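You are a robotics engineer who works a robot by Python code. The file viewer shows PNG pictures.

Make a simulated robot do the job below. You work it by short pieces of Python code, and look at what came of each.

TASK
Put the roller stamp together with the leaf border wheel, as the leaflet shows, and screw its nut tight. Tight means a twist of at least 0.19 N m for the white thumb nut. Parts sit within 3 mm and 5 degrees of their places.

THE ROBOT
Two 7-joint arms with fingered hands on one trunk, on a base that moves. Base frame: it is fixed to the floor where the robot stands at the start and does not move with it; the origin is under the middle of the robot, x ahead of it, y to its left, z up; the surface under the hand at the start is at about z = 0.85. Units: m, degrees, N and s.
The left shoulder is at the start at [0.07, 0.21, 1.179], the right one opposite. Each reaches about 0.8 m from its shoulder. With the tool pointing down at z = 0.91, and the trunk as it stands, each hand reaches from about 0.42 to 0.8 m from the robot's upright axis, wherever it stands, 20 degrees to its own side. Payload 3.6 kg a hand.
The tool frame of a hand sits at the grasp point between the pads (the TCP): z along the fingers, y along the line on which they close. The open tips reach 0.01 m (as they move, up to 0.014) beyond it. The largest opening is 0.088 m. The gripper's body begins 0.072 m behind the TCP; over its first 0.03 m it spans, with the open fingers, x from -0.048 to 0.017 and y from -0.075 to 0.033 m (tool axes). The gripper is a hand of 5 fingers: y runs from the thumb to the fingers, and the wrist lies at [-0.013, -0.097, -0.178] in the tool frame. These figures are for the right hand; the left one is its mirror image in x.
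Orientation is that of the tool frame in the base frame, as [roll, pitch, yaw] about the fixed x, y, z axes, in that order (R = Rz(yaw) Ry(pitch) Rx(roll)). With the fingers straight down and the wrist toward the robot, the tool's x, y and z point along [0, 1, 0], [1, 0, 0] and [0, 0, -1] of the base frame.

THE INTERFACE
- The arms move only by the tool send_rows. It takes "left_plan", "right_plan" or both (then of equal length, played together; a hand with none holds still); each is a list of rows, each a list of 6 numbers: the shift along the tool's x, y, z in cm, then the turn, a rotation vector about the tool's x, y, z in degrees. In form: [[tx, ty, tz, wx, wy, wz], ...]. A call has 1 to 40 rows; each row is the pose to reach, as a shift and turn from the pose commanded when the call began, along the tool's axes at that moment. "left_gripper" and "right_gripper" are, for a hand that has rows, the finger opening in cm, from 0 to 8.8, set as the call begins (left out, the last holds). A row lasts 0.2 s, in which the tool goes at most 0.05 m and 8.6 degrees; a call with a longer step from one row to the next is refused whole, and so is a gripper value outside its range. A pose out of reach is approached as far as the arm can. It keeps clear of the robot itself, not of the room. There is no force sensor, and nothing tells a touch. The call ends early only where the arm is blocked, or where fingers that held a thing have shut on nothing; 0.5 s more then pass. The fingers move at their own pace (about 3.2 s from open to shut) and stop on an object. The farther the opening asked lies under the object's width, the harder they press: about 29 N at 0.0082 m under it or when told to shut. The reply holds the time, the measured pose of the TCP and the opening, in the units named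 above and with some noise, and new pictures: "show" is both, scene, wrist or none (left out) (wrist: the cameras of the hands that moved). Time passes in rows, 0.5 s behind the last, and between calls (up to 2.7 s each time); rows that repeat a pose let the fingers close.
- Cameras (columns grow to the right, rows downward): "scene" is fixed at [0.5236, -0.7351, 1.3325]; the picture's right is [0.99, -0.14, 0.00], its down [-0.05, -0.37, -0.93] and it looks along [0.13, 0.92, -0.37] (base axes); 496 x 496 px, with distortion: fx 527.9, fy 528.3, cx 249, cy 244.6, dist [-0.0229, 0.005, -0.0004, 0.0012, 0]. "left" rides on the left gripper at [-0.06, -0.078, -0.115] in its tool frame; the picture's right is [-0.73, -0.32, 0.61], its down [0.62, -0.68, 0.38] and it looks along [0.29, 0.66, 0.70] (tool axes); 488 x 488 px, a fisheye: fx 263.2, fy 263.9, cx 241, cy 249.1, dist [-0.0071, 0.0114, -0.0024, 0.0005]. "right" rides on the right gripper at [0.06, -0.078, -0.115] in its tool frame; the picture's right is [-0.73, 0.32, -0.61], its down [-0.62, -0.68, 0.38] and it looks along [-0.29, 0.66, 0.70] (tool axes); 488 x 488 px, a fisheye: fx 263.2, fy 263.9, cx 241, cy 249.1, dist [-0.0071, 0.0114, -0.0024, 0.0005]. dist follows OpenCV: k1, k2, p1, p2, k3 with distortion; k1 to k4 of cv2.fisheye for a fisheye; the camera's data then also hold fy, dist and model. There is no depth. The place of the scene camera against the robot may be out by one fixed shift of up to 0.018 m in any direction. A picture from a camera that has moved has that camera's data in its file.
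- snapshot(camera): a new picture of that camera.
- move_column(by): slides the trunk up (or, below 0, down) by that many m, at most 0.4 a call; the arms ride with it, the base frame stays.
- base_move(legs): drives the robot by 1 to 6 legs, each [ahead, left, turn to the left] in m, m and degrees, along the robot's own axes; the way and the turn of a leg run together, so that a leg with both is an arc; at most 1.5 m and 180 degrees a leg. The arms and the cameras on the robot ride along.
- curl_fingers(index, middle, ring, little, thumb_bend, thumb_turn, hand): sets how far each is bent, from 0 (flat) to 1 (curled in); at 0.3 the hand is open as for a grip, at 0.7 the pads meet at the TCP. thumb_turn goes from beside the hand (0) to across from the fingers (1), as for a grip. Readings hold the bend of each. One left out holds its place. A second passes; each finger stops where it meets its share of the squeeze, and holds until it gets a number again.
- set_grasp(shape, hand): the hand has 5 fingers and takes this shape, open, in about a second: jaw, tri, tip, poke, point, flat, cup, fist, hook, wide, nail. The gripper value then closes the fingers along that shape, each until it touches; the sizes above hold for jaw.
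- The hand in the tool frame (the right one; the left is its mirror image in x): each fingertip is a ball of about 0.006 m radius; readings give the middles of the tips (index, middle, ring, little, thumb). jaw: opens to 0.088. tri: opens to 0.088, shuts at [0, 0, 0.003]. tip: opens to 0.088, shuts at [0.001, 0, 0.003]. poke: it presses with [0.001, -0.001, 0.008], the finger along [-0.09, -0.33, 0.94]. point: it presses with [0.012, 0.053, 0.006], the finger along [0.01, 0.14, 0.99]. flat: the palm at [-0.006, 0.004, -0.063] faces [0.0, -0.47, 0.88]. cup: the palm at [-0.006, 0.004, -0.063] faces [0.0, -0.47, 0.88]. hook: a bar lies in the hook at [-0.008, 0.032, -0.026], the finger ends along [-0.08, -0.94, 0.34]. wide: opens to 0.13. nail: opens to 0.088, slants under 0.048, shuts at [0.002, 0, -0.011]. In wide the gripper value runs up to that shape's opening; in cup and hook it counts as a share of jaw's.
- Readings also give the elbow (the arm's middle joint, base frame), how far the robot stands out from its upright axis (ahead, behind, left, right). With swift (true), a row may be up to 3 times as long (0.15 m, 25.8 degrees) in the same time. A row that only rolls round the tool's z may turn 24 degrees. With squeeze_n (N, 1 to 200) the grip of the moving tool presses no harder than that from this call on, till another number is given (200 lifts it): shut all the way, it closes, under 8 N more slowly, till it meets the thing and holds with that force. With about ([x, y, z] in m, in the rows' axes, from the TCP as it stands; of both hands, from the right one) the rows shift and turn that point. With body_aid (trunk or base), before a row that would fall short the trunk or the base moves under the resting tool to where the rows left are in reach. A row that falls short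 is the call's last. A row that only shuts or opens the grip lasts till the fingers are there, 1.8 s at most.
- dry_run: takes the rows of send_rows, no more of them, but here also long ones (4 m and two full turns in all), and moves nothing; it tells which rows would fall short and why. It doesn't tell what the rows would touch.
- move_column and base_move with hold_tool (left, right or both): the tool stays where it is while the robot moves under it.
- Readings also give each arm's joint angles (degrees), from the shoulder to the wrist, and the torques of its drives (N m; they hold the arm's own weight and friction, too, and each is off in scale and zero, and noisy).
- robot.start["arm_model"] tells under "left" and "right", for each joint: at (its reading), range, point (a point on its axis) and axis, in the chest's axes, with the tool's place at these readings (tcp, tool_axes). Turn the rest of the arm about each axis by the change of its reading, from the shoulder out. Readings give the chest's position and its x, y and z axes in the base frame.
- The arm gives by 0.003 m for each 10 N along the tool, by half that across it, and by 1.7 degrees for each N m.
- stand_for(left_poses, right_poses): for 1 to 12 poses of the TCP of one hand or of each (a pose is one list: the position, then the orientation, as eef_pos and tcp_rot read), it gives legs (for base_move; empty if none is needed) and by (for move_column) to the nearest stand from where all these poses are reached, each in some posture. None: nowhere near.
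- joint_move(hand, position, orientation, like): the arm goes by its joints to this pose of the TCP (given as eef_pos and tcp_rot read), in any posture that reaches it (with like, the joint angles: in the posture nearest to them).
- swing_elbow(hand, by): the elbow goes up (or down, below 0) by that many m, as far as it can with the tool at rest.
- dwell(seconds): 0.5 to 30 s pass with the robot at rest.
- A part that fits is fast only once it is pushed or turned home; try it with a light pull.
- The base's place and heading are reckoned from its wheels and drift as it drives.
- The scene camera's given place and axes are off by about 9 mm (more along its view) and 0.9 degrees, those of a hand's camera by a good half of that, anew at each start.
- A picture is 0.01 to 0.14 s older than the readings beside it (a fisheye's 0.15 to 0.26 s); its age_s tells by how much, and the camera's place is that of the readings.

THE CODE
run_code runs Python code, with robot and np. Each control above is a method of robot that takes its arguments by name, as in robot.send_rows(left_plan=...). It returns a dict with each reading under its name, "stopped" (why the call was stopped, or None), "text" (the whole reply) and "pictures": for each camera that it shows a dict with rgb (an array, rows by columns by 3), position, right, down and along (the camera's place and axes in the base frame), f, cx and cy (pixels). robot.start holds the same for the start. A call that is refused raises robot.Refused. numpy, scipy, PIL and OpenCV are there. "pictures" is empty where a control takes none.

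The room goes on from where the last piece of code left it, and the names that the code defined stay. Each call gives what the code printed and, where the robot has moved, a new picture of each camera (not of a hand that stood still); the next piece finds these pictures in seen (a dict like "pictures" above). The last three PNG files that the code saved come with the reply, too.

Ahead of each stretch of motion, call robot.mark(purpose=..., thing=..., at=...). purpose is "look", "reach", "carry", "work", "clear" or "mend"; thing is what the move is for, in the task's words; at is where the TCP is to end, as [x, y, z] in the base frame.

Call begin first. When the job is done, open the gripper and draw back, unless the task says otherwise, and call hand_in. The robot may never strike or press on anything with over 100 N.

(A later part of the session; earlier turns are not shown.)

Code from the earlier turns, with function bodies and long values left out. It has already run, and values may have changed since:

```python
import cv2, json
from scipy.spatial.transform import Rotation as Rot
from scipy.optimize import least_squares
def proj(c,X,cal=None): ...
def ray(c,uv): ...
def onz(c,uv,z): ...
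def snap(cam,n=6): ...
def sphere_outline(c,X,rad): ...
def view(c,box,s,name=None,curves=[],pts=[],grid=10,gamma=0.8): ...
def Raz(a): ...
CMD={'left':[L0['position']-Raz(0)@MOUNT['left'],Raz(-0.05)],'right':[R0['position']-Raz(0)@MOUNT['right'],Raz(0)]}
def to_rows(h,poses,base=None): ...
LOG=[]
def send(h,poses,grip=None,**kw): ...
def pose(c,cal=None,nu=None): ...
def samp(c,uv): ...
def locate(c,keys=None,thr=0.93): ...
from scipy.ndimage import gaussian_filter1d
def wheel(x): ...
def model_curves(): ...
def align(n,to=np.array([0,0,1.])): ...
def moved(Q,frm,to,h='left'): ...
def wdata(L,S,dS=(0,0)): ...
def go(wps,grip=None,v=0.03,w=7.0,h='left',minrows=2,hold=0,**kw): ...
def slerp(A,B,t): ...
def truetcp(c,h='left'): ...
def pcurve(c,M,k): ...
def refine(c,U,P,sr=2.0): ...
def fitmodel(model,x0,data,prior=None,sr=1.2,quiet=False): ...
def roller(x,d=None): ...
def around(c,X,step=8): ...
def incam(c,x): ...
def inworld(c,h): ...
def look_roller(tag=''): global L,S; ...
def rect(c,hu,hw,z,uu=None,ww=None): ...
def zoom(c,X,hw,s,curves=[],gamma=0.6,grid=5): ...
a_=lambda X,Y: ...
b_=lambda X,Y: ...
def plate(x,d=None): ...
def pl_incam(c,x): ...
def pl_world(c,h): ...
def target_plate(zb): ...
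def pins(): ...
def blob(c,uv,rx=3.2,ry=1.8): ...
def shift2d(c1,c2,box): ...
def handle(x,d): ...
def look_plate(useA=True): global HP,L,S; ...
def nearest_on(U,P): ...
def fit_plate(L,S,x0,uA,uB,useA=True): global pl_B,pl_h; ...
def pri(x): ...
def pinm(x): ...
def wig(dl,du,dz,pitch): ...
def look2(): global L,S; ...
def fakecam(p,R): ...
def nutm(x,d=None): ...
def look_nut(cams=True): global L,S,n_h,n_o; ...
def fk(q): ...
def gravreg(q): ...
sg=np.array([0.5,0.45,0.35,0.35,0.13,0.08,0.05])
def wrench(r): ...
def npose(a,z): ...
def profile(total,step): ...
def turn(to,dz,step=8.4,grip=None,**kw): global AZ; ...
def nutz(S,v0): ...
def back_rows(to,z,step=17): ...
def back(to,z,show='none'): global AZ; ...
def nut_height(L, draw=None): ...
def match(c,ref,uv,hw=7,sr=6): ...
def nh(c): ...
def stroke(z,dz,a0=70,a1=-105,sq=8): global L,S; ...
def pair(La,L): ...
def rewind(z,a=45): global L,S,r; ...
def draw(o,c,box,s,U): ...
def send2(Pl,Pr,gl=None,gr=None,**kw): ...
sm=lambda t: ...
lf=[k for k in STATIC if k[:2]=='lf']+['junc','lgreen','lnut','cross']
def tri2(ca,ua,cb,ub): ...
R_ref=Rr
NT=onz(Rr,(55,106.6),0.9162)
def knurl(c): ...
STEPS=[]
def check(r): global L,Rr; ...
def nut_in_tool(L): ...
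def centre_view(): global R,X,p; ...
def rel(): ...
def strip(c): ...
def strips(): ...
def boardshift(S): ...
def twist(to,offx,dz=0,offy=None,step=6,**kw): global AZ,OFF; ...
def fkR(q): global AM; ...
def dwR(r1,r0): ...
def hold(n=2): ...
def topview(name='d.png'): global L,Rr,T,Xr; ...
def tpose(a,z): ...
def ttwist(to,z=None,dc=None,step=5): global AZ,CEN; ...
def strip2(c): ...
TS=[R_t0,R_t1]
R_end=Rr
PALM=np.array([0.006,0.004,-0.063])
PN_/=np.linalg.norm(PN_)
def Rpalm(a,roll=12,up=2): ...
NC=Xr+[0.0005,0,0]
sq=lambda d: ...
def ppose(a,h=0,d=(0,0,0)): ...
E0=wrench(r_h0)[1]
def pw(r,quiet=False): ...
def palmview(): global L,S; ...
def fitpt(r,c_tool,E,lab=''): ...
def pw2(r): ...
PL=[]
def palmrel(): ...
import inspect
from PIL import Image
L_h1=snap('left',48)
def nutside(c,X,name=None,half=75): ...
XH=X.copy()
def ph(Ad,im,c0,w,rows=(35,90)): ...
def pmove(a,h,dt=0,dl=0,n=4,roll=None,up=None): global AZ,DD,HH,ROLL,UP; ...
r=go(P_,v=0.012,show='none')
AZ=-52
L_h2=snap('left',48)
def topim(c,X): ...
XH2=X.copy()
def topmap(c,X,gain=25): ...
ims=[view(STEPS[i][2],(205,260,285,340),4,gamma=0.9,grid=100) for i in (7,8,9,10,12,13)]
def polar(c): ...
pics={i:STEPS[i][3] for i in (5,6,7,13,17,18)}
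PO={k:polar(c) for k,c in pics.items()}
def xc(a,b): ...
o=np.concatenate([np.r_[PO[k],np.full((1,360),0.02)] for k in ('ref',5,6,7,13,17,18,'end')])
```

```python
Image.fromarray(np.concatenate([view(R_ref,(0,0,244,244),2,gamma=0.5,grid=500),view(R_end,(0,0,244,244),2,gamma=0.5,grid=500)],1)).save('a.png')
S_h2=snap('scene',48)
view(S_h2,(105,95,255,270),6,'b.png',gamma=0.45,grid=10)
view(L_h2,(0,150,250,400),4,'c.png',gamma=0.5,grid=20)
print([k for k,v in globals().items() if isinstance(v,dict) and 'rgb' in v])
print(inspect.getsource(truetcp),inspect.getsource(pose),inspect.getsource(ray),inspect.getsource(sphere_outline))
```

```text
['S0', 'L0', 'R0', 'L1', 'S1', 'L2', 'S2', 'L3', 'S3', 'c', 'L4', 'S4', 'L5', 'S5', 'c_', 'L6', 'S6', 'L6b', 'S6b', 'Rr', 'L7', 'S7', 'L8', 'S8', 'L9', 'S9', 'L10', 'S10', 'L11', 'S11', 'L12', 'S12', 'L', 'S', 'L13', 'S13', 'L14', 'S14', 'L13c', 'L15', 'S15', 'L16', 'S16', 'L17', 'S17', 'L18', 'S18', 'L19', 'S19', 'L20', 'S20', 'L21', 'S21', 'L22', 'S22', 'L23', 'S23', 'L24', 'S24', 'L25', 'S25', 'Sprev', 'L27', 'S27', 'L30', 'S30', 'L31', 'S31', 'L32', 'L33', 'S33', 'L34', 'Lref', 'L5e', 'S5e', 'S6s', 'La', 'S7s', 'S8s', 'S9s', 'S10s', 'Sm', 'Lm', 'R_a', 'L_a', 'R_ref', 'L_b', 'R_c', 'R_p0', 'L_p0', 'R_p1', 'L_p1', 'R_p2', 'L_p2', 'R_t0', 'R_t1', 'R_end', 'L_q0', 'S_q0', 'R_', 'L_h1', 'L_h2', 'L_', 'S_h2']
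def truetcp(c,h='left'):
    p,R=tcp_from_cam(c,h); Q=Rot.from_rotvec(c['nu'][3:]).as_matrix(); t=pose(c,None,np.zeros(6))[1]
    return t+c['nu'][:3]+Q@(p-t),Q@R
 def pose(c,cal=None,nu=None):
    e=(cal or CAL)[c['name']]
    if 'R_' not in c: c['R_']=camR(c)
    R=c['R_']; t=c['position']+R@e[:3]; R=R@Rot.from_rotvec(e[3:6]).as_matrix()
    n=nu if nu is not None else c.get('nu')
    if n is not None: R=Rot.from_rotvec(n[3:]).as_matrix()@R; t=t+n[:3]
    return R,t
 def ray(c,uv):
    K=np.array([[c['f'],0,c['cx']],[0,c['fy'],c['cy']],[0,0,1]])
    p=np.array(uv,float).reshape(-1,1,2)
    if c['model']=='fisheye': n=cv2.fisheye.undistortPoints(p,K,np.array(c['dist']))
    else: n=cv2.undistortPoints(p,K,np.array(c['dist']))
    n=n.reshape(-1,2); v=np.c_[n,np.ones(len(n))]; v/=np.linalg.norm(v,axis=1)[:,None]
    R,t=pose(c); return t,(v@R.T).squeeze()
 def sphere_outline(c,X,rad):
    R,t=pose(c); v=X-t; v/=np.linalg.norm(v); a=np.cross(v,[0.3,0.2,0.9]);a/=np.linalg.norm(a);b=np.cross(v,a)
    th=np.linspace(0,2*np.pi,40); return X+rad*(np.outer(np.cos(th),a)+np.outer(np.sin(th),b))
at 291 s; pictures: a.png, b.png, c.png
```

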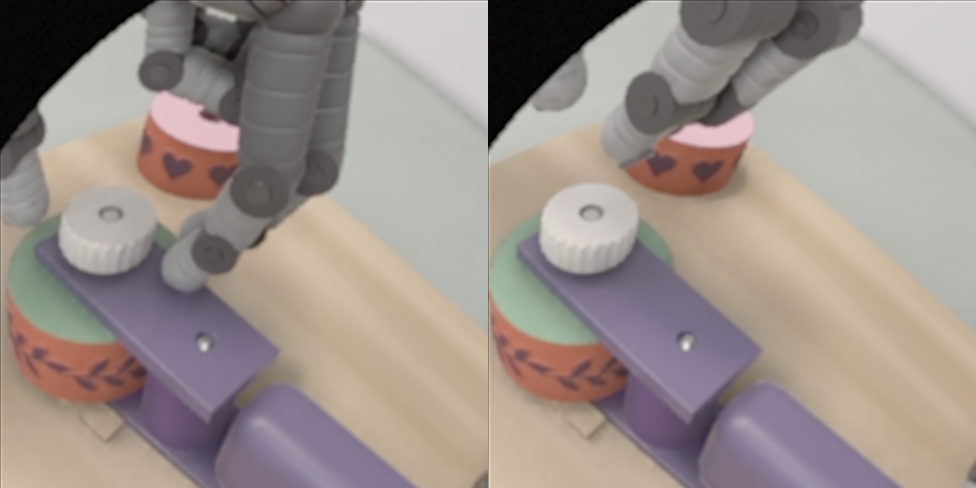

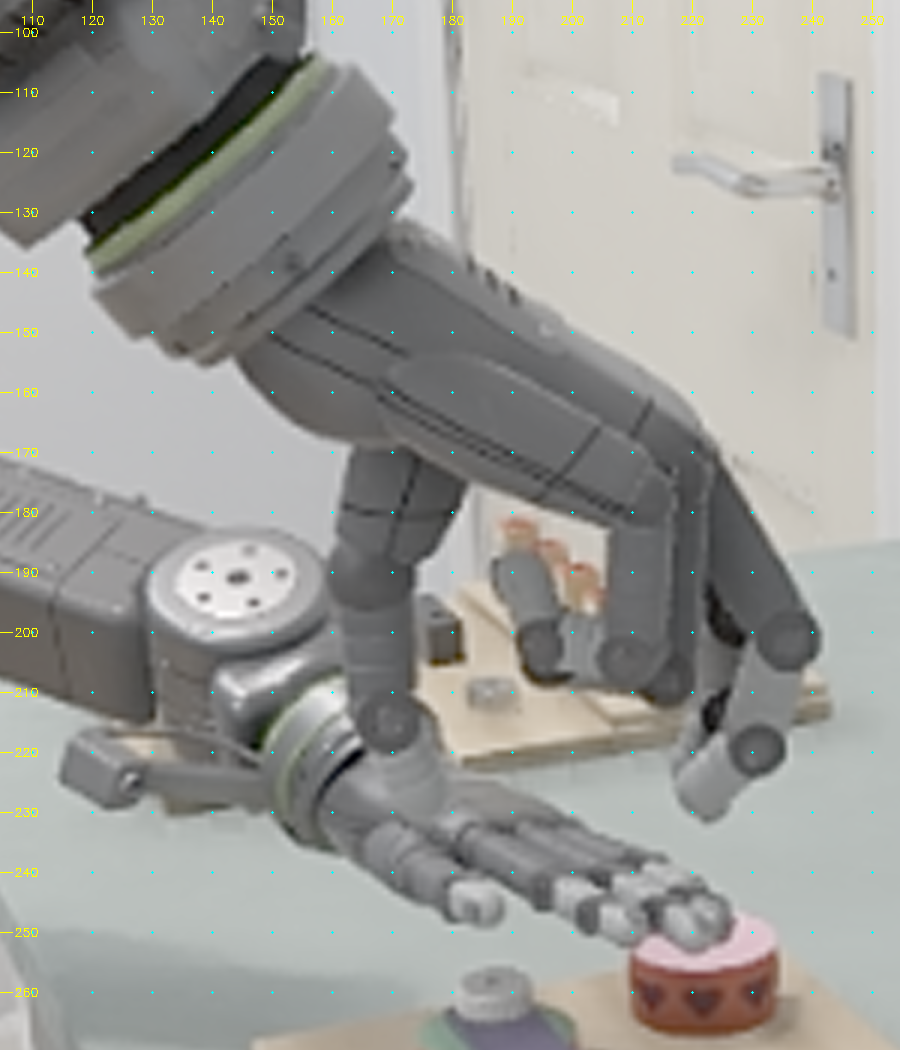

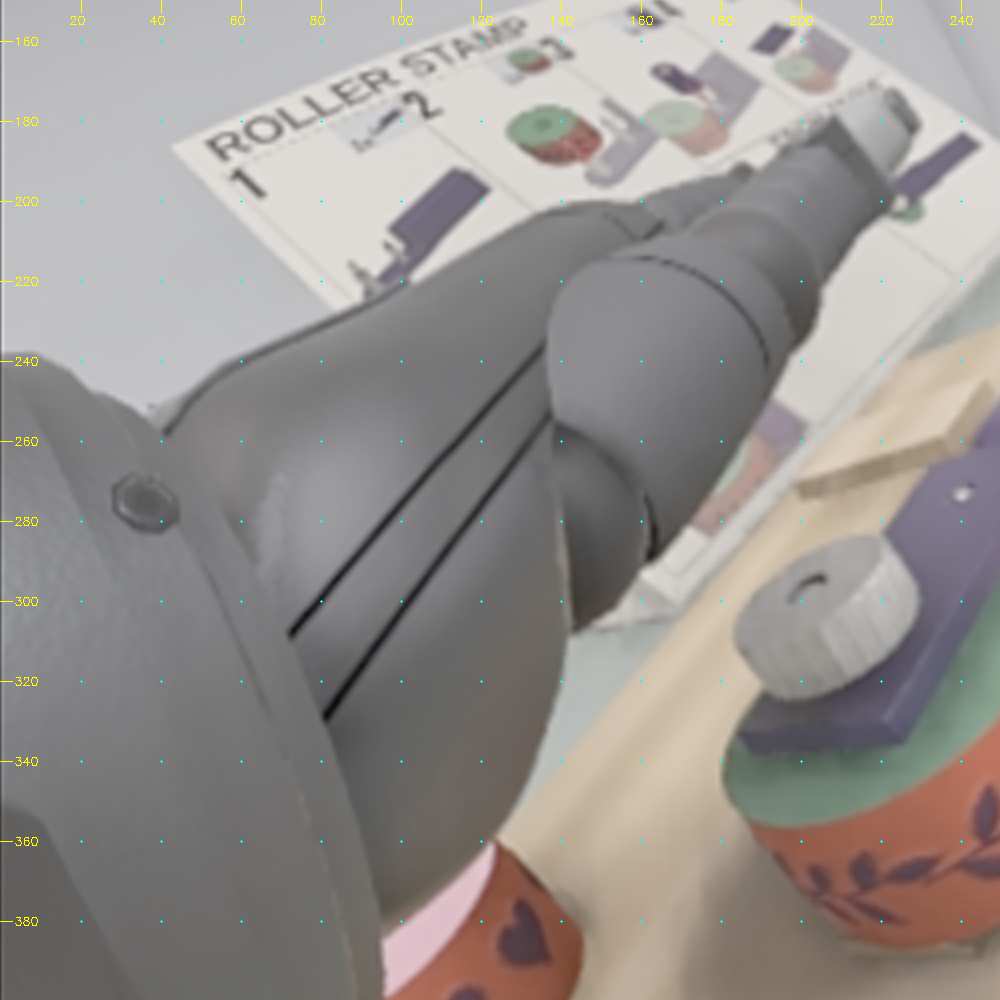

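```python
PF=np.array([[1,0,0],[0,0.8821,0.4711],PN_]).T   # columns: lateral, forward, depth (tool axes, left hand)
def to_palm(Xt): return (np.array(Xt)-PALM)@PF*1000
def from_palm(Xp): return PALM+(np.array(Xp)/1000)@PF.T
Rr=snap('right',24); 
pr_=np.array(r['right_eef_pos']); Rr_=Rot.from_euler('xyz',r['right_tcp_rot'],degrees=True).as_matrix()
W=lambda Xp: pr_+(from_palm(Xp)*[-1,1,1])@Rr_.T
tipsR=pr_+np.array(r['right_fingertips'])@Rr_.T
ys=np.arange(-70,31,10)
view(S_h2,(135,120,255,240),8,'a.png',[W(np.c_[0*ys+15,ys,0*ys])],list(W(np.c_[0*ys+15,ys,0*ys]))+list(tipsR),gamma=0.45,grid=10)
view(Rr,(180,160,440,420),4,'b.png',[W(np.c_[0*ys-15,ys,0*ys])],list(W(np.c_[0*ys-15,ys,0*ys]))+list(tipsR),gamma=0.45,grid=20)
pl_,Rl_=truetcp(L_h2); WL=lambda Xp: pl_+from_palm(Xp)@Rl_.T
view(S_h2,(140,200,235,275),10,'c.png',[],list(pl_+np.array(r['left_fingertips'])@Rl_.T),gamma=0.45,grid=5)
print(to_palm(r['left_fingertips']).round(1)); print(to_palm(np.array(r['right_fingertips'])*[-1,1,1]).round(1))
```

```text
[[-16.4  88.9   0.6]
 [  2.9  97.    1.4]
 [ 21.4  88.8   2. ]
 [ 40.1  67.3   1.1]
 [-40.1  49.8  -0.5]]
[[-13.1  53.1  46.6]
 [  1.   52.1  47. ]
 [ 14.7  -0.9  18.1]
 [ 25.1  -5.2  15.1]
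 [ -5.9   0.6  73.5]]
at 291 s; pictures: a.png, b.png, c.png
```

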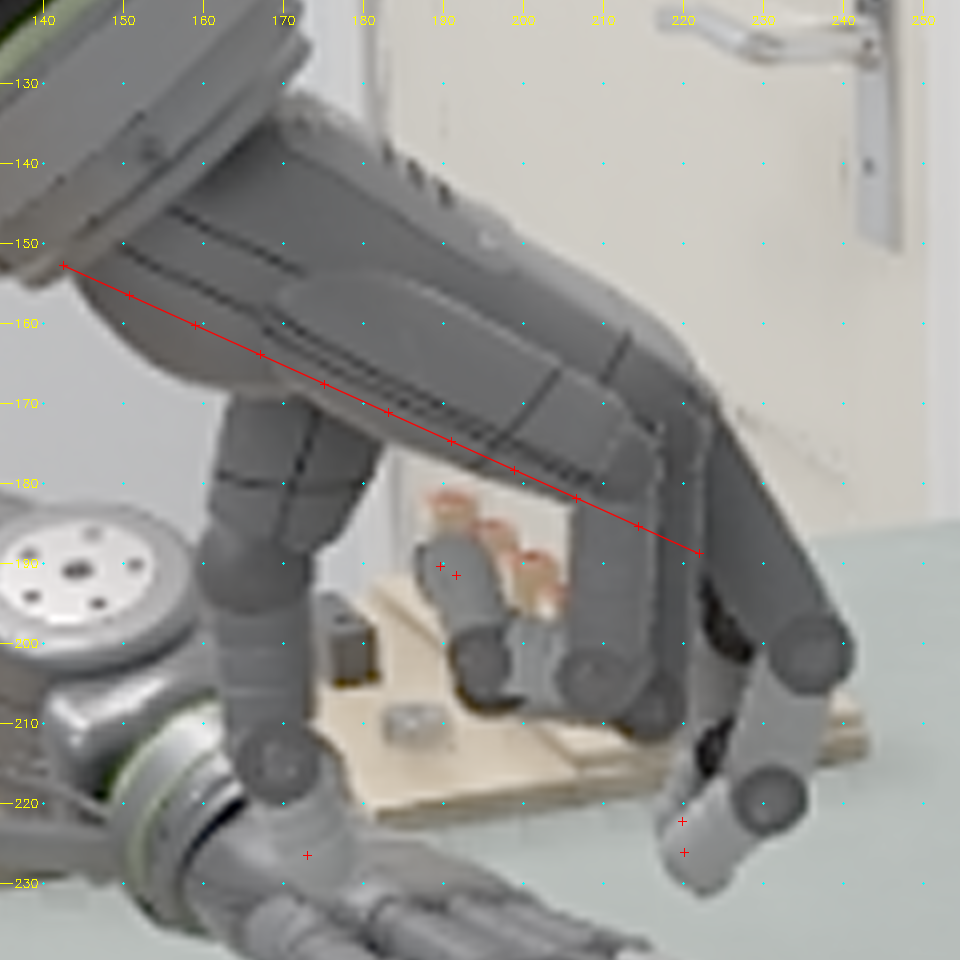

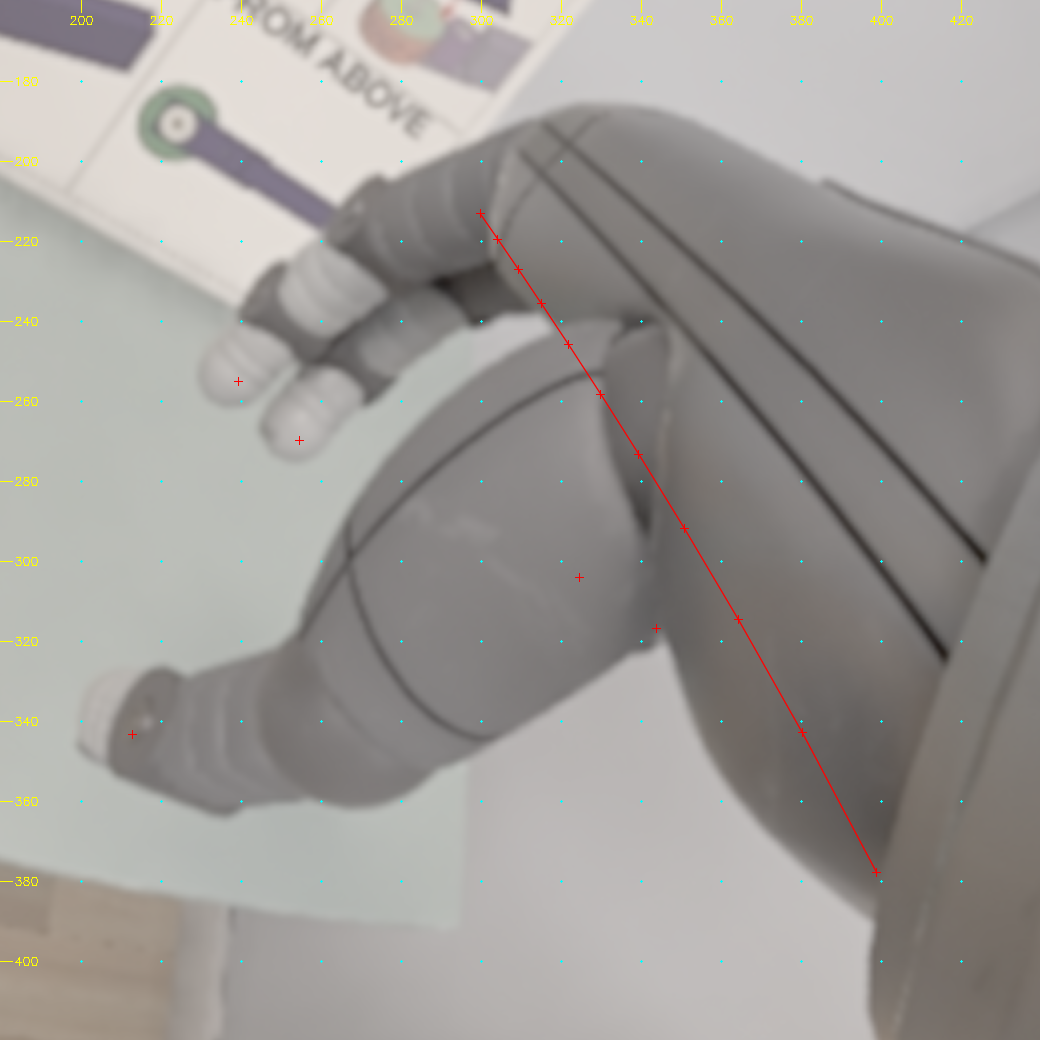

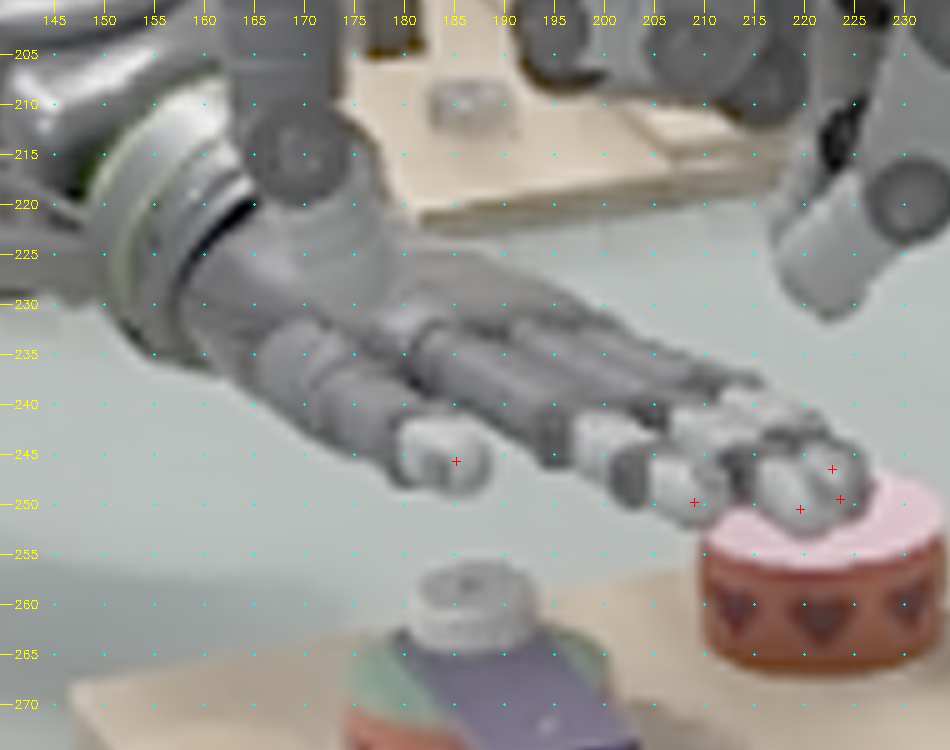

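```python
FWD=-0.006; ROLL=14; UP=3
robot.mark(purpose='work',thing='white thumb nut',at=[float(v) for v in ppose(-64,-0.004)[0]])
d1=Raz(AZ-15)@np.array([0,0.003,0])
P_=[ppose(AZ,h,d1*np.clip((-0.003-h)/0.019,0,1)) for h in (0.028,0.016,0.005,-0.002,-0.007,-0.012,-0.017,-0.0205,-0.022)]
r=send('left',P_,show='none'); HH=-0.022; DD=d1; PL.append(r); F0=pw2(r); assert r['stopped'] is None
print('lag',((CMD['left'][0]-np.array(r['left_eef_pos']))*1000).round(1))
L=snap('left',12);S=snap('scene',12); palmrel(); SW=[(r,L,S)]
```

```text
t 293.3 stopped None cmd [0.5386 0.1666 0.8443] pos [0.5416, 0.1727, 0.8615] [148.7, 13.0, 38.2] w 0.0001
   tips [[-0.0104, 0.0821, -0.0206], [0.0089, 0.0889, -0.0161], [0.0274, 0.0814, -0.0194], [0.0461, 0.0628, -0.0303], [-0.0341, 0.0482, -0.04]] bend [0.0, 0.0, 0.01, 0.01, 0.32, 0.0]
   tq [-11.76, 0.01, -15.15, -1.21, -2.33, -2.86, 0.29] q [41.9, 56.4, -62.8, 90.1, 135.2, -25.8, -64.6]
t 293.3 None N 45.6 lateral 0.8 drag 0.5  |F| 45.6 ratio 0.02  r_cop 11.5 nut rel palm [ 3.6  4.5 -2.2] res [ 0.94  0.17 -0.62  0.26 -0.29  0.06 -0.01]
lag [ -3.   -6.1 -17.2]
located 18 ['lgreen', 'cross'] [-0.4  0.7 -0.9] [-0.23  0.19  0.02] rms 0.12
nut rel palm (camera) [ 2.3  6.1 -3. ] [[-0.0104, 0.0821, -0.0206], [0.0089, 0.0889, -0.0161], [0.0274, 0.0814, -0.0194], [0.0461, 0.0628, -0.0303], [-0.0341, 0.0482, -0.04]] [148.7, 13.0, 38.2]
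scene [array([-0.49,  0.16]), array([-0.32,  0.19]), array([0.01, 0.07]), array([0.02, 0.04])]
at 293 s; pictures: scene, left
```

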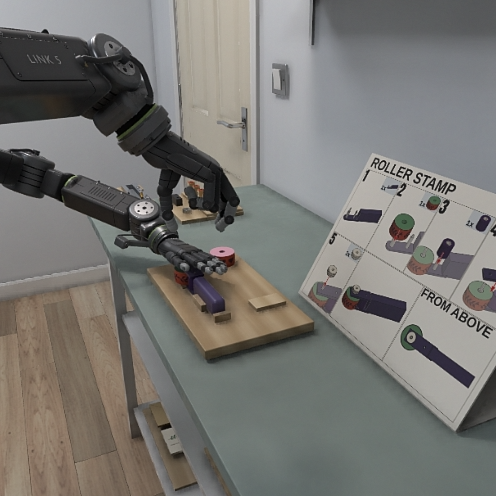

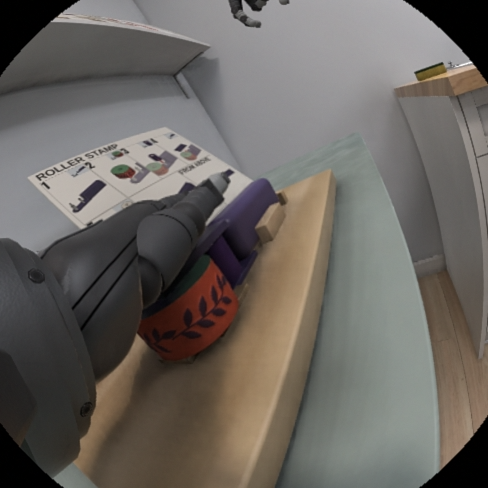

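```python
def pstroke(a,dt,dl=0,h=None,fr=(0.35,0.75,1.0)):
    global AZ,HH,DD
    h=HH if h is None else h
    D1=DD+Raz((a+AZ)/2-15)@np.array([dl,dt,0]); P_=[ppose(AZ+(a-AZ)*f,HH+(h-HH)*f,DD+(D1-DD)*f) for f in fr]
    r=robot.send_rows(left_plan=to_rows('left',P_),show='none'); CMD['left']=[P_[-1][0],P_[-1][1]]; AZ,HH,DD=a,h,D1; PL.append(r); return r
r1=pstroke(-64,0.013,dl=-0.001)
r=robot.dwell(seconds=0.5); PL.append(r)
for q in (r1,r): pw2(q); print('   lag',((CMD['left'][0]-np.array(q['left_eef_pos']))*1000).round(1),q['left_tcp_rot'],q['chest axes'][2])
L=snap('left',12);S=snap('scene',12); palmrel(); SW.append((r,L,S)); palmview()
```

```text
t 294.6 None N 46.6 lateral 0.5 drag 4.5  |F| 46.9 ratio 0.10  r_cop 5.0 nut rel palm [ 6.6 -6.3 -3.4] res [ 2.29 -0.08  0.19 -0.03 -0.61 -0.06 -0.26]
   lag [ -3.1  -6.1 -17.6] [148.3, 13.1, 26.3] [-0.0012, 0.001, 1.0]
t 295.1 None N 44.6 lateral 0.7 drag 4.0  |F| 44.8 ratio 0.10  r_cop 5.4 nut rel palm [ 6.9 -6.4 -3.3] res [ 1.55  0.43 -0.46  0.6  -0.77  0.06 -0.23]
   lag [ -2.8  -6.1 -17.6] [148.5, 13.0, 26.2] [-0.0014, 0.0009, 1.0]
located 13 ['lgreen'] [ 0.   0.1 -0.2] [-0.02  0.07  0.  ] rms 0.05
nut rel palm (camera) [ 4.4 -4.4 -4.8] [[-0.0104, 0.0821, -0.0206], [0.0089, 0.0889, -0.0161], [0.0274, 0.0814, -0.0194], [0.0461, 0.0628, -0.0303], [-0.0346, 0.0468, -0.0386]] [148.5, 13.0, 26.2]
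scene [array([-0.45,  0.33]), array([-0.37,  0.14]), array([0.02, 0.07]), array([0.03, 0.05])]
at 295 s; pictures: scene, left, a.png, b.png
```

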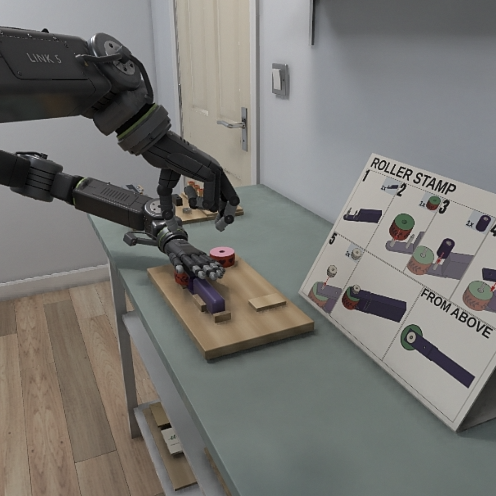

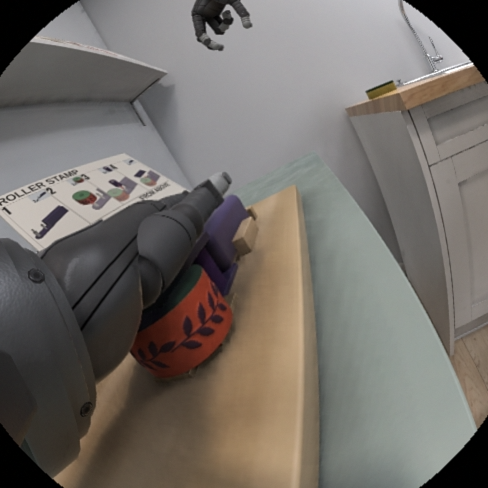

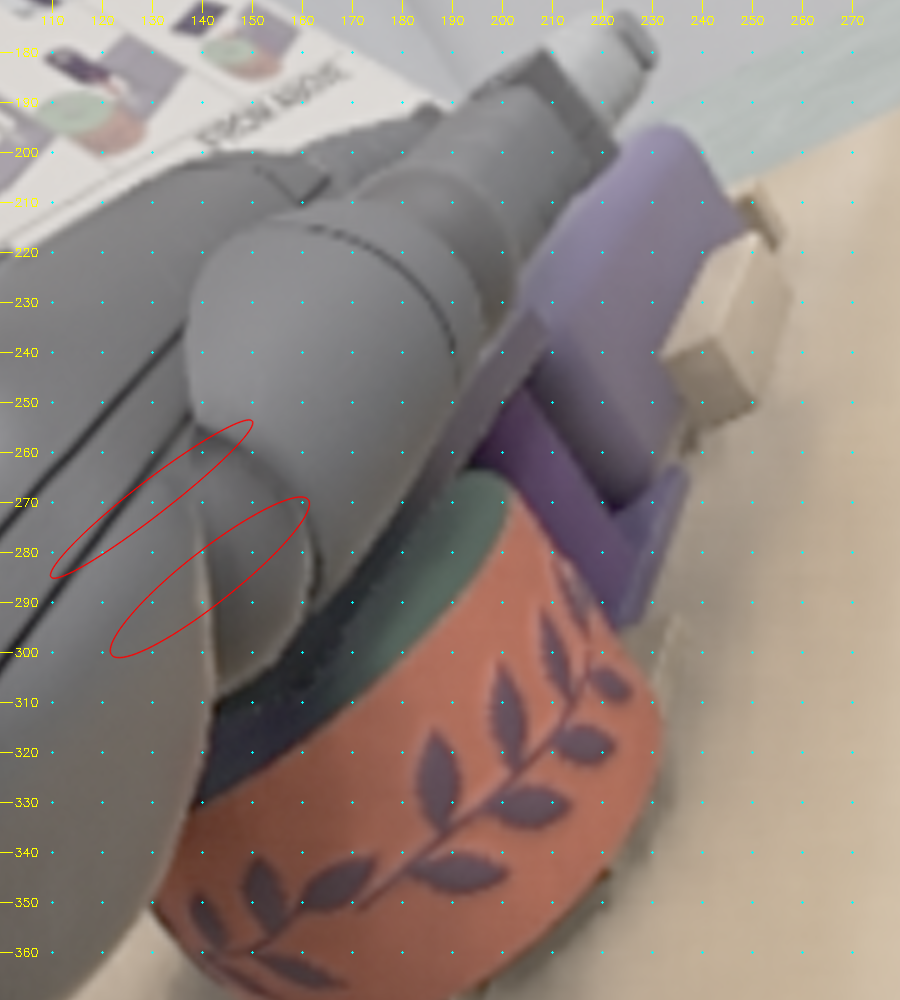

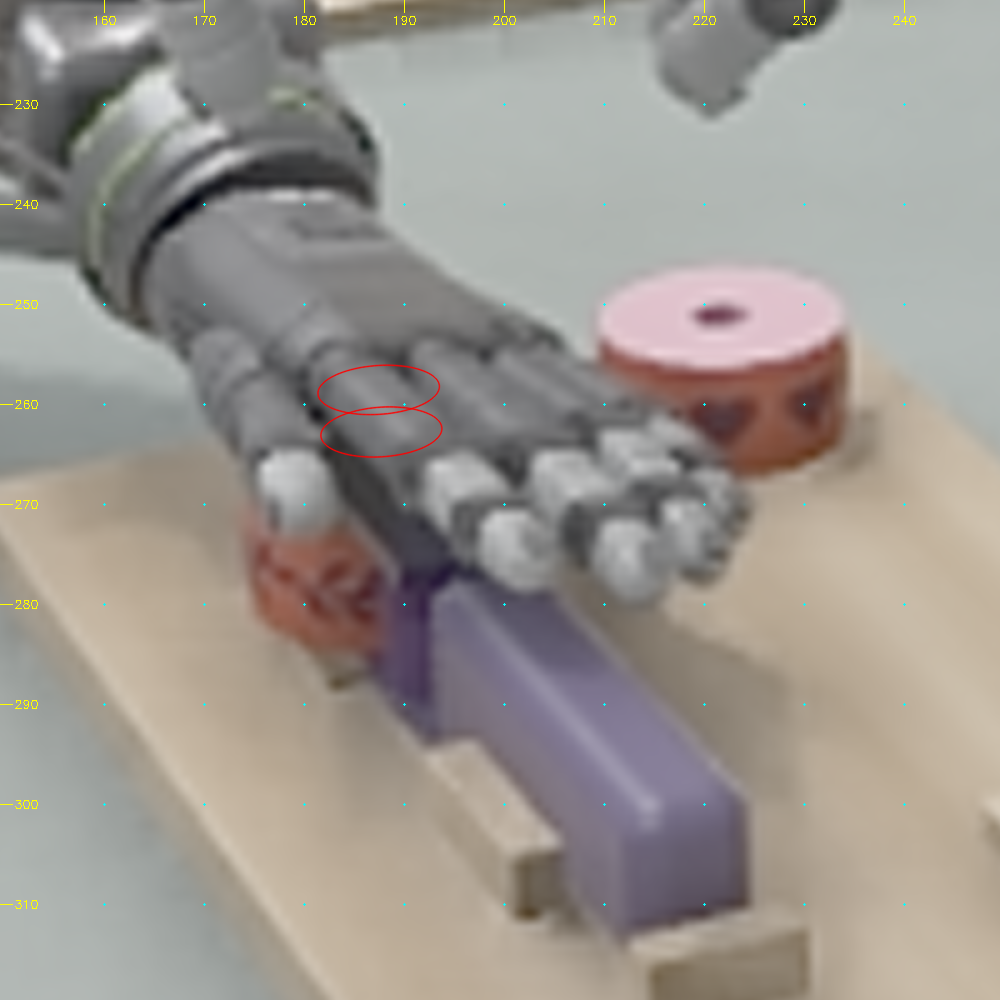

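```python
single=[q for q in PL if q['time'] in (272.3,273.7,281.4,284.1,285.2,286.2,287.3,288.4,293.3)]
def prep(q):
    a=q['left_joint angles']; e=wrench(q)[1]-0.5*E0; J=fk(a)[1].copy()
    R=Rot.from_euler('xyz',q['left_tcp_rot'],degrees=True).as_matrix(); n=-R@PN_
    N0=NC-[0.0012,0,0]; c=N0-np.array(q['left_eef_pos']); J[:3]+=np.cross(J[3:].T,c).T
    rad=np.r_[n[:2],0]; rad/=np.linalg.norm(rad); return e,J,R@PF,rad
D_=[prep(q) for q in single]
def resid(x):
    s=x[:7]; o=[s/0.06]
    for i,(e,J,B,rad) in enumerate(D_):
        F=x[7+5*i:10+5*i]; d=x[10+5*i:12+5*i]; c=0.0118*rad+np.r_[d,0]*0.001
        o+= [(e+(1+s)*(J.T@np.r_[F,np.cross(c,F)]))/sg, d/2.5]
    return np.concatenate(o)
x0=np.r_[np.zeros(7),np.tile([0,0,40,0,0],len(D_))]; sol=least_squares(resid,x0); SC=sol.x[:7]; print('scales',SC.round(3),'cost',sol.cost)
for q in PL:
    e,J,B,rad=prep(q)
    A=np.r_[-(1+SC)[:,None]*J.T/sg[:,None],np.diag(1/np.array([100,100,100,1,1,0.3]))]; w=np.linalg.lstsq(A,np.r_[e/sg,np.zeros(6)],rcond=None)[0]; sd=np.sqrt(np.diag(np.linalg.inv(A.T@A)))
    az=np.radians(q['left_tcp_rot'][2]-90); f=np.array([np.cos(az),np.sin(az),0]); l=np.array([-f[1],f[0],0])
    cop=np.array([-w[4],w[3],0])/w[2]*1000
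    print(q['time'],'F on hand (lat,fwd,up)',np.round([w[:3]@l,w[:3]@f,w[2]],1),'cop (lat,fwd)',np.round([cop@l,cop@f],1),'Tz',w[5].round(3),'sd',sd.round(2))
print((J[3:].T@B).round(2))
```

```text
scales [-0.066  0.057  0.006 -0.007  0.091 -0.06  -0.043] cost 10.78699625725683
272.3 F on hand (lat,fwd,up) [ 8.   1.4 37.9] cop (lat,fwd) [10.5 -0.7] Tz 0.001 sd [1.65 0.88 1.1  0.3  0.19 0.22]
273.7 F on hand (lat,fwd,up) [ 8.5 -7.6 38.4] cop (lat,fwd) [ 8.6 -0.7] Tz -0.074 sd [1.64 0.83 1.06 0.26 0.15 0.22]
275.5 F on hand (lat,fwd,up) [  3.6 -11.3  34.6] cop (lat,fwd) [ 5.  -2.2] Tz 0.244 sd [1.65 0.79 1.04 0.24 0.11 0.23]
281.4 F on hand (lat,fwd,up) [ 9.6  0.8 38.4] cop (lat,fwd) [ 9.6 -8.7] Tz -0.062 sd [1.64 0.94 1.11 0.32 0.22 0.21]
282.6 F on hand (lat,fwd,up) [ 0.  -2.4  8. ] cop (lat,fwd) [11.4  7. ] Tz -0.053 sd [1.65 0.95 1.09 0.32 0.22 0.21]
284.1 F on hand (lat,fwd,up) [11.8 -4.8 45.1] cop (lat,fwd) [ 8.6 -5.5] Tz -0.141 sd [1.66 0.92 1.1  0.31 0.21 0.21]
285.2 F on hand (lat,fwd,up) [  9.9 -11.3  42.4] cop (lat,fwd) [ 11.5 -14.4] Tz 0.149 sd [1.62 0.87 1.06 0.28 0.17 0.22]
286.2 F on hand (lat,fwd,up) [  8.7 -16.4  42.9] cop (lat,fwd) [10.4 -5.7] Tz 0.193 sd [1.6  0.83 1.04 0.25 0.14 0.23]
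287.3 F on hand (lat,fwd,up) [  8.1 -12.4  43.5] cop (lat,fwd) [10.6 -1.8] Tz 0.164 sd [1.61 0.8  1.04 0.24 0.12 0.23]
288.4 F on hand (lat,fwd,up) [ 7.5 -8.9 41.3] cop (lat,fwd) [9.7 2.6] Tz 0.126 sd [1.64 0.78 1.04 0.23 0.1  0.23]
293.3 F on hand (lat,fwd,up) [12.6 -1.6 44. ] cop (lat,fwd) [10.5  0.4] Tz -0.14 sd [1.67 0.93 1.1  0.31 0.21 0.21]
294.6 F on hand (lat,fwd,up) [11.1 -6.9 43.4] cop (lat,fwd) [7.  3.9] Tz 0.263 sd [1.66 0.81 1.05 0.25 0.13 0.22]
295.1 F on hand (lat,fwd,up) [13.4 -5.7 41.5] cop (lat,fwd) [3.4 9.9] Tz -0.207 sd [1.67 0.81 1.05 0.25 0.13 0.22]
[[-0.43  0.89  0.15]
 [ 0.46  0.36 -0.81]
 [-0.82  0.53 -0.23]
 [-0.25  0.04  0.97]
 [-0.63 -0.76 -0.13]
 [-0.31  0.4  -0.86]
 [-0.01 -0.91 -0.42]]
at 295 s; pictures: none, as the robot has not moved
```

```python
def lift_check(prev,Xprev,fwd=-0.012):
    global AZ,HH,DD,FWD,UP,ROLL,r
    P_=[ppose(AZ,-0.010,DD*0.85),ppose(AZ,0.006,DD*0.75)]
    dF=Raz(-56)@np.array([0,FWD-fwd,0]); FWD=fwd; UP=4; ROLL=14
    P_+=[ppose(0.5*(AZ-52),0.026,(DD+dF)*0.4),ppose(-52,0.035)]
    robot.mark(purpose='clear',thing='white thumb nut',at=[float(v) for v in P_[-1][0]])
    r=go(P_,v=0.014,show='none'); AZ=-52;HH=0.035;DD=np.zeros(3); pw2(r)
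    c=snap('left',48); locate(c,lf,0.85)
    u,sc=match(c,L_h2,(202,296),8,10); X=onz(c,proj(L_h2,XH2)[0]+u-[202,296],0.9162); print(u,sc,X)
    Image.fromarray(np.r_[nutside(L_h1,XH)[2],nutside(prev,Xprev)[2],nutside(c,X)[2]]).save('a.png')
    Image.fromarray(np.concatenate([view(prev,(175,278,240,340),8),view(c,(175,278,240,340),8)],1)).save('b.png')
    for cc,XX in ((prev,Xprev),(c,X)):
        Ad,im,g=nutside(cc,XX); print([ph(Ad,im,c0,12) for c0 in (120,170,180,190,200)])
    return c,X
L_h3,XH3=lift_check(L_h2,XH2)
```

```text
t 297.2 stopped None cmd [0.543  0.1847 0.9   ] pos [0.5428, 0.1858, 0.8973] [147.2, 14.7, 37.7] w 0.0001
   tips [[-0.0104, 0.0821, -0.0206], [0.0089, 0.0889, -0.0161], [0.0274, 0.0814, -0.0194], [0.0461, 0.0628, -0.0303], [-0.0342, 0.0483, -0.0381]] bend [0.0, 0.0, 0.01, 0.01, 0.32, 0.0]
   tq [9.97, 5.26, 5.89, 1.91, 0.35, 0.22, -0.07] q [42.8, 60.0, -60.2, 93.1, 136.9, -28.4, -61.8]
t 297.2 None N -0.4 lateral 0.1 drag -0.2  |F| 0.4 ratio 0.17  r_cop 11.8 nut rel palm [ 2.1 12.5 34.6] res [-0.3  -0.01  0.04 -0.07  0.12  0.01 -0.04]
located 15 ['junc', 'lgreen'] [-0.5  0.2 -0.1] [-0.13  0.05 -0.17] rms 0.09
[202.5  294.75] 0.9769739 [0.5395 0.2056 0.9162]
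[(np.float64(16.3), 127), (np.float64(1.5), 236), (np.float64(2.6), 189), (np.float64(4.9), 163), (np.float64(5.5), 128)]
[(np.float64(15.5), 135), (np.float64(0.4), 312), (np.float64(1.7), 216), (np.float64(4.2), 161), (np.float64(5.2), 84)]
at 297 s; pictures: scene, left, a.png, b.png
```

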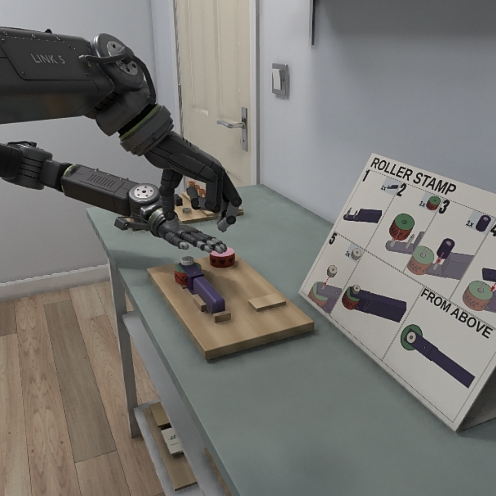

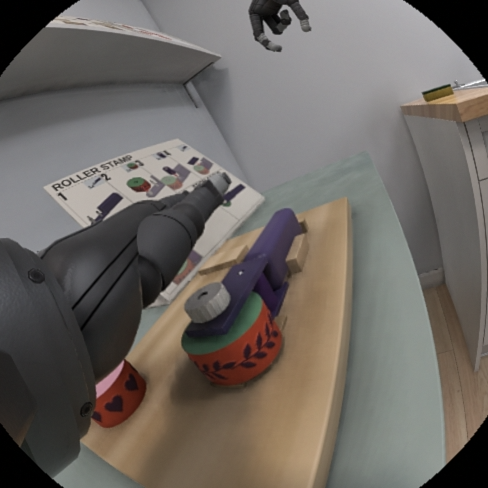

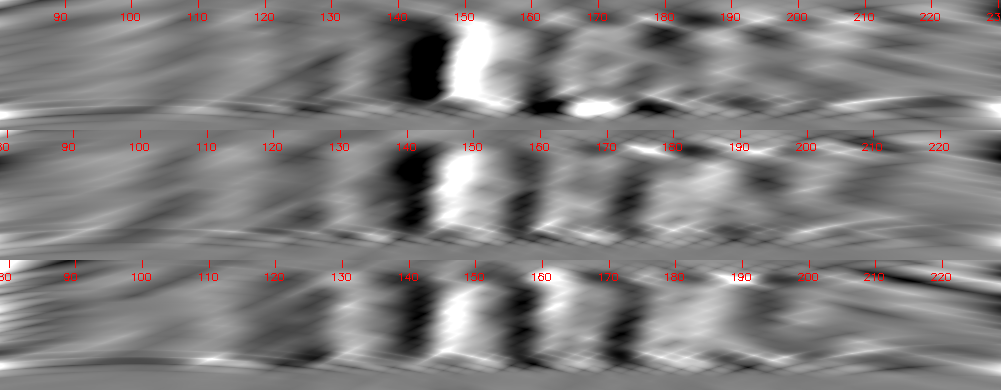

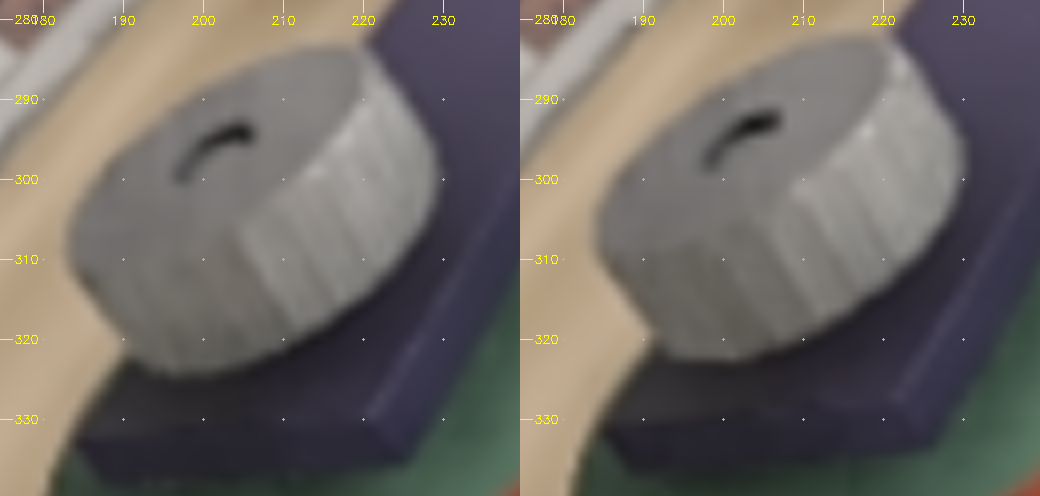

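```python
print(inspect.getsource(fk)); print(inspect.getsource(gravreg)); print(robot.start['arm_model']['left'])
print(r['text'])
for q in TS: print(q['time'],q['left_eef_pos'],wrench(q)[0].round(1),wrench(q)[1].round(1),q['left_joint angles'],q['left_elbow'])
for r_,p_,R_ in LOG:
    if 249<r_['time']<258 or r_['time']>268: print(r_['time'],((p_-np.array(r_['left_eef_pos']))*1000).round(1),wrench(r_)[0].round(1),r_['chest position'])
```

```text
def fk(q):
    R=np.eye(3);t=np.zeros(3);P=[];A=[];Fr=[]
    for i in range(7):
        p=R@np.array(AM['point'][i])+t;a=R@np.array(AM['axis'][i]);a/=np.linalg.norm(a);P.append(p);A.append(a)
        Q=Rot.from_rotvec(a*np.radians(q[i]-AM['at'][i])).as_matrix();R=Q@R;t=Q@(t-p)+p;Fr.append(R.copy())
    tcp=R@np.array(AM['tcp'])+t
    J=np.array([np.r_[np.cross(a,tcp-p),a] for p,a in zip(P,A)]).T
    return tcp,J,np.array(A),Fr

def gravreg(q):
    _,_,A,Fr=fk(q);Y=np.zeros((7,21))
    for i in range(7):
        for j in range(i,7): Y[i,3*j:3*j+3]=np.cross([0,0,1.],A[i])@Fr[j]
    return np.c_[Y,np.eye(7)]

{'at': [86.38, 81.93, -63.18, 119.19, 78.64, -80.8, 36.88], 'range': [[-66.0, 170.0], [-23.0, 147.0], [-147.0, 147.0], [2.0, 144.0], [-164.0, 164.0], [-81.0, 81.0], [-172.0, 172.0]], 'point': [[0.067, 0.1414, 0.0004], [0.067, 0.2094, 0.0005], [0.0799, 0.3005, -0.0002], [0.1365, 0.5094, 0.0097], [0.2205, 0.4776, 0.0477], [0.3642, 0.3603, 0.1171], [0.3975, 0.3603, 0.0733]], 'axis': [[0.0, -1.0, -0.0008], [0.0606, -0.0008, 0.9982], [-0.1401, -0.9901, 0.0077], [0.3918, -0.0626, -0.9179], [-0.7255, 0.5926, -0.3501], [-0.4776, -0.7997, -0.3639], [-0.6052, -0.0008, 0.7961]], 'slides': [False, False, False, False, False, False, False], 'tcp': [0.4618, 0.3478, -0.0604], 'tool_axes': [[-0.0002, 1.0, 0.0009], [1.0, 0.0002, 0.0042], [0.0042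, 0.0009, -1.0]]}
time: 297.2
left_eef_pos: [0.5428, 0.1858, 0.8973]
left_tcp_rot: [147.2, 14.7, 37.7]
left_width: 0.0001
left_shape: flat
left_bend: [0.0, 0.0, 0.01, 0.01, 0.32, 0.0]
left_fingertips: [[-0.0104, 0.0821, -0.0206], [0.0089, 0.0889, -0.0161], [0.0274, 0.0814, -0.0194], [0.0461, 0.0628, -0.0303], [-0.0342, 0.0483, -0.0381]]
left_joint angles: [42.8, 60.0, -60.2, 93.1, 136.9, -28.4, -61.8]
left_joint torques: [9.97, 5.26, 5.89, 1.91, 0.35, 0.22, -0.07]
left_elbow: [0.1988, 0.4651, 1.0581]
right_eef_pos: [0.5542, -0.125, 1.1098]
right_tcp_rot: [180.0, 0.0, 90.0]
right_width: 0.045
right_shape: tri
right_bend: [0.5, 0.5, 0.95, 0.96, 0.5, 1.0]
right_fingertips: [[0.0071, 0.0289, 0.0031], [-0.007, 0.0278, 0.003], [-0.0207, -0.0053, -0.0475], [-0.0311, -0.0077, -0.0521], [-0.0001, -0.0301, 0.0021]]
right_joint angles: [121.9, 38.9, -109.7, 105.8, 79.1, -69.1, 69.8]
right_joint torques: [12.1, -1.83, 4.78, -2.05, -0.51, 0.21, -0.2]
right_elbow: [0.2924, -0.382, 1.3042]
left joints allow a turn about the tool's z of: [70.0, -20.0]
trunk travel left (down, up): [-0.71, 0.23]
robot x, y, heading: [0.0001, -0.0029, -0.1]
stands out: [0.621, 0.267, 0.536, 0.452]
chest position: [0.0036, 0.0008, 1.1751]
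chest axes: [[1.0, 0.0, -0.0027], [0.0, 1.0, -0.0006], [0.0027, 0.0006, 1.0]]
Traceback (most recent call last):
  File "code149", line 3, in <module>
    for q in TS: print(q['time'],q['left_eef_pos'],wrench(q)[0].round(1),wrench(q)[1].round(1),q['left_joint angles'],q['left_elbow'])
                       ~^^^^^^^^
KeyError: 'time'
at 297 s; pictures: none, as the robot has not moved
```

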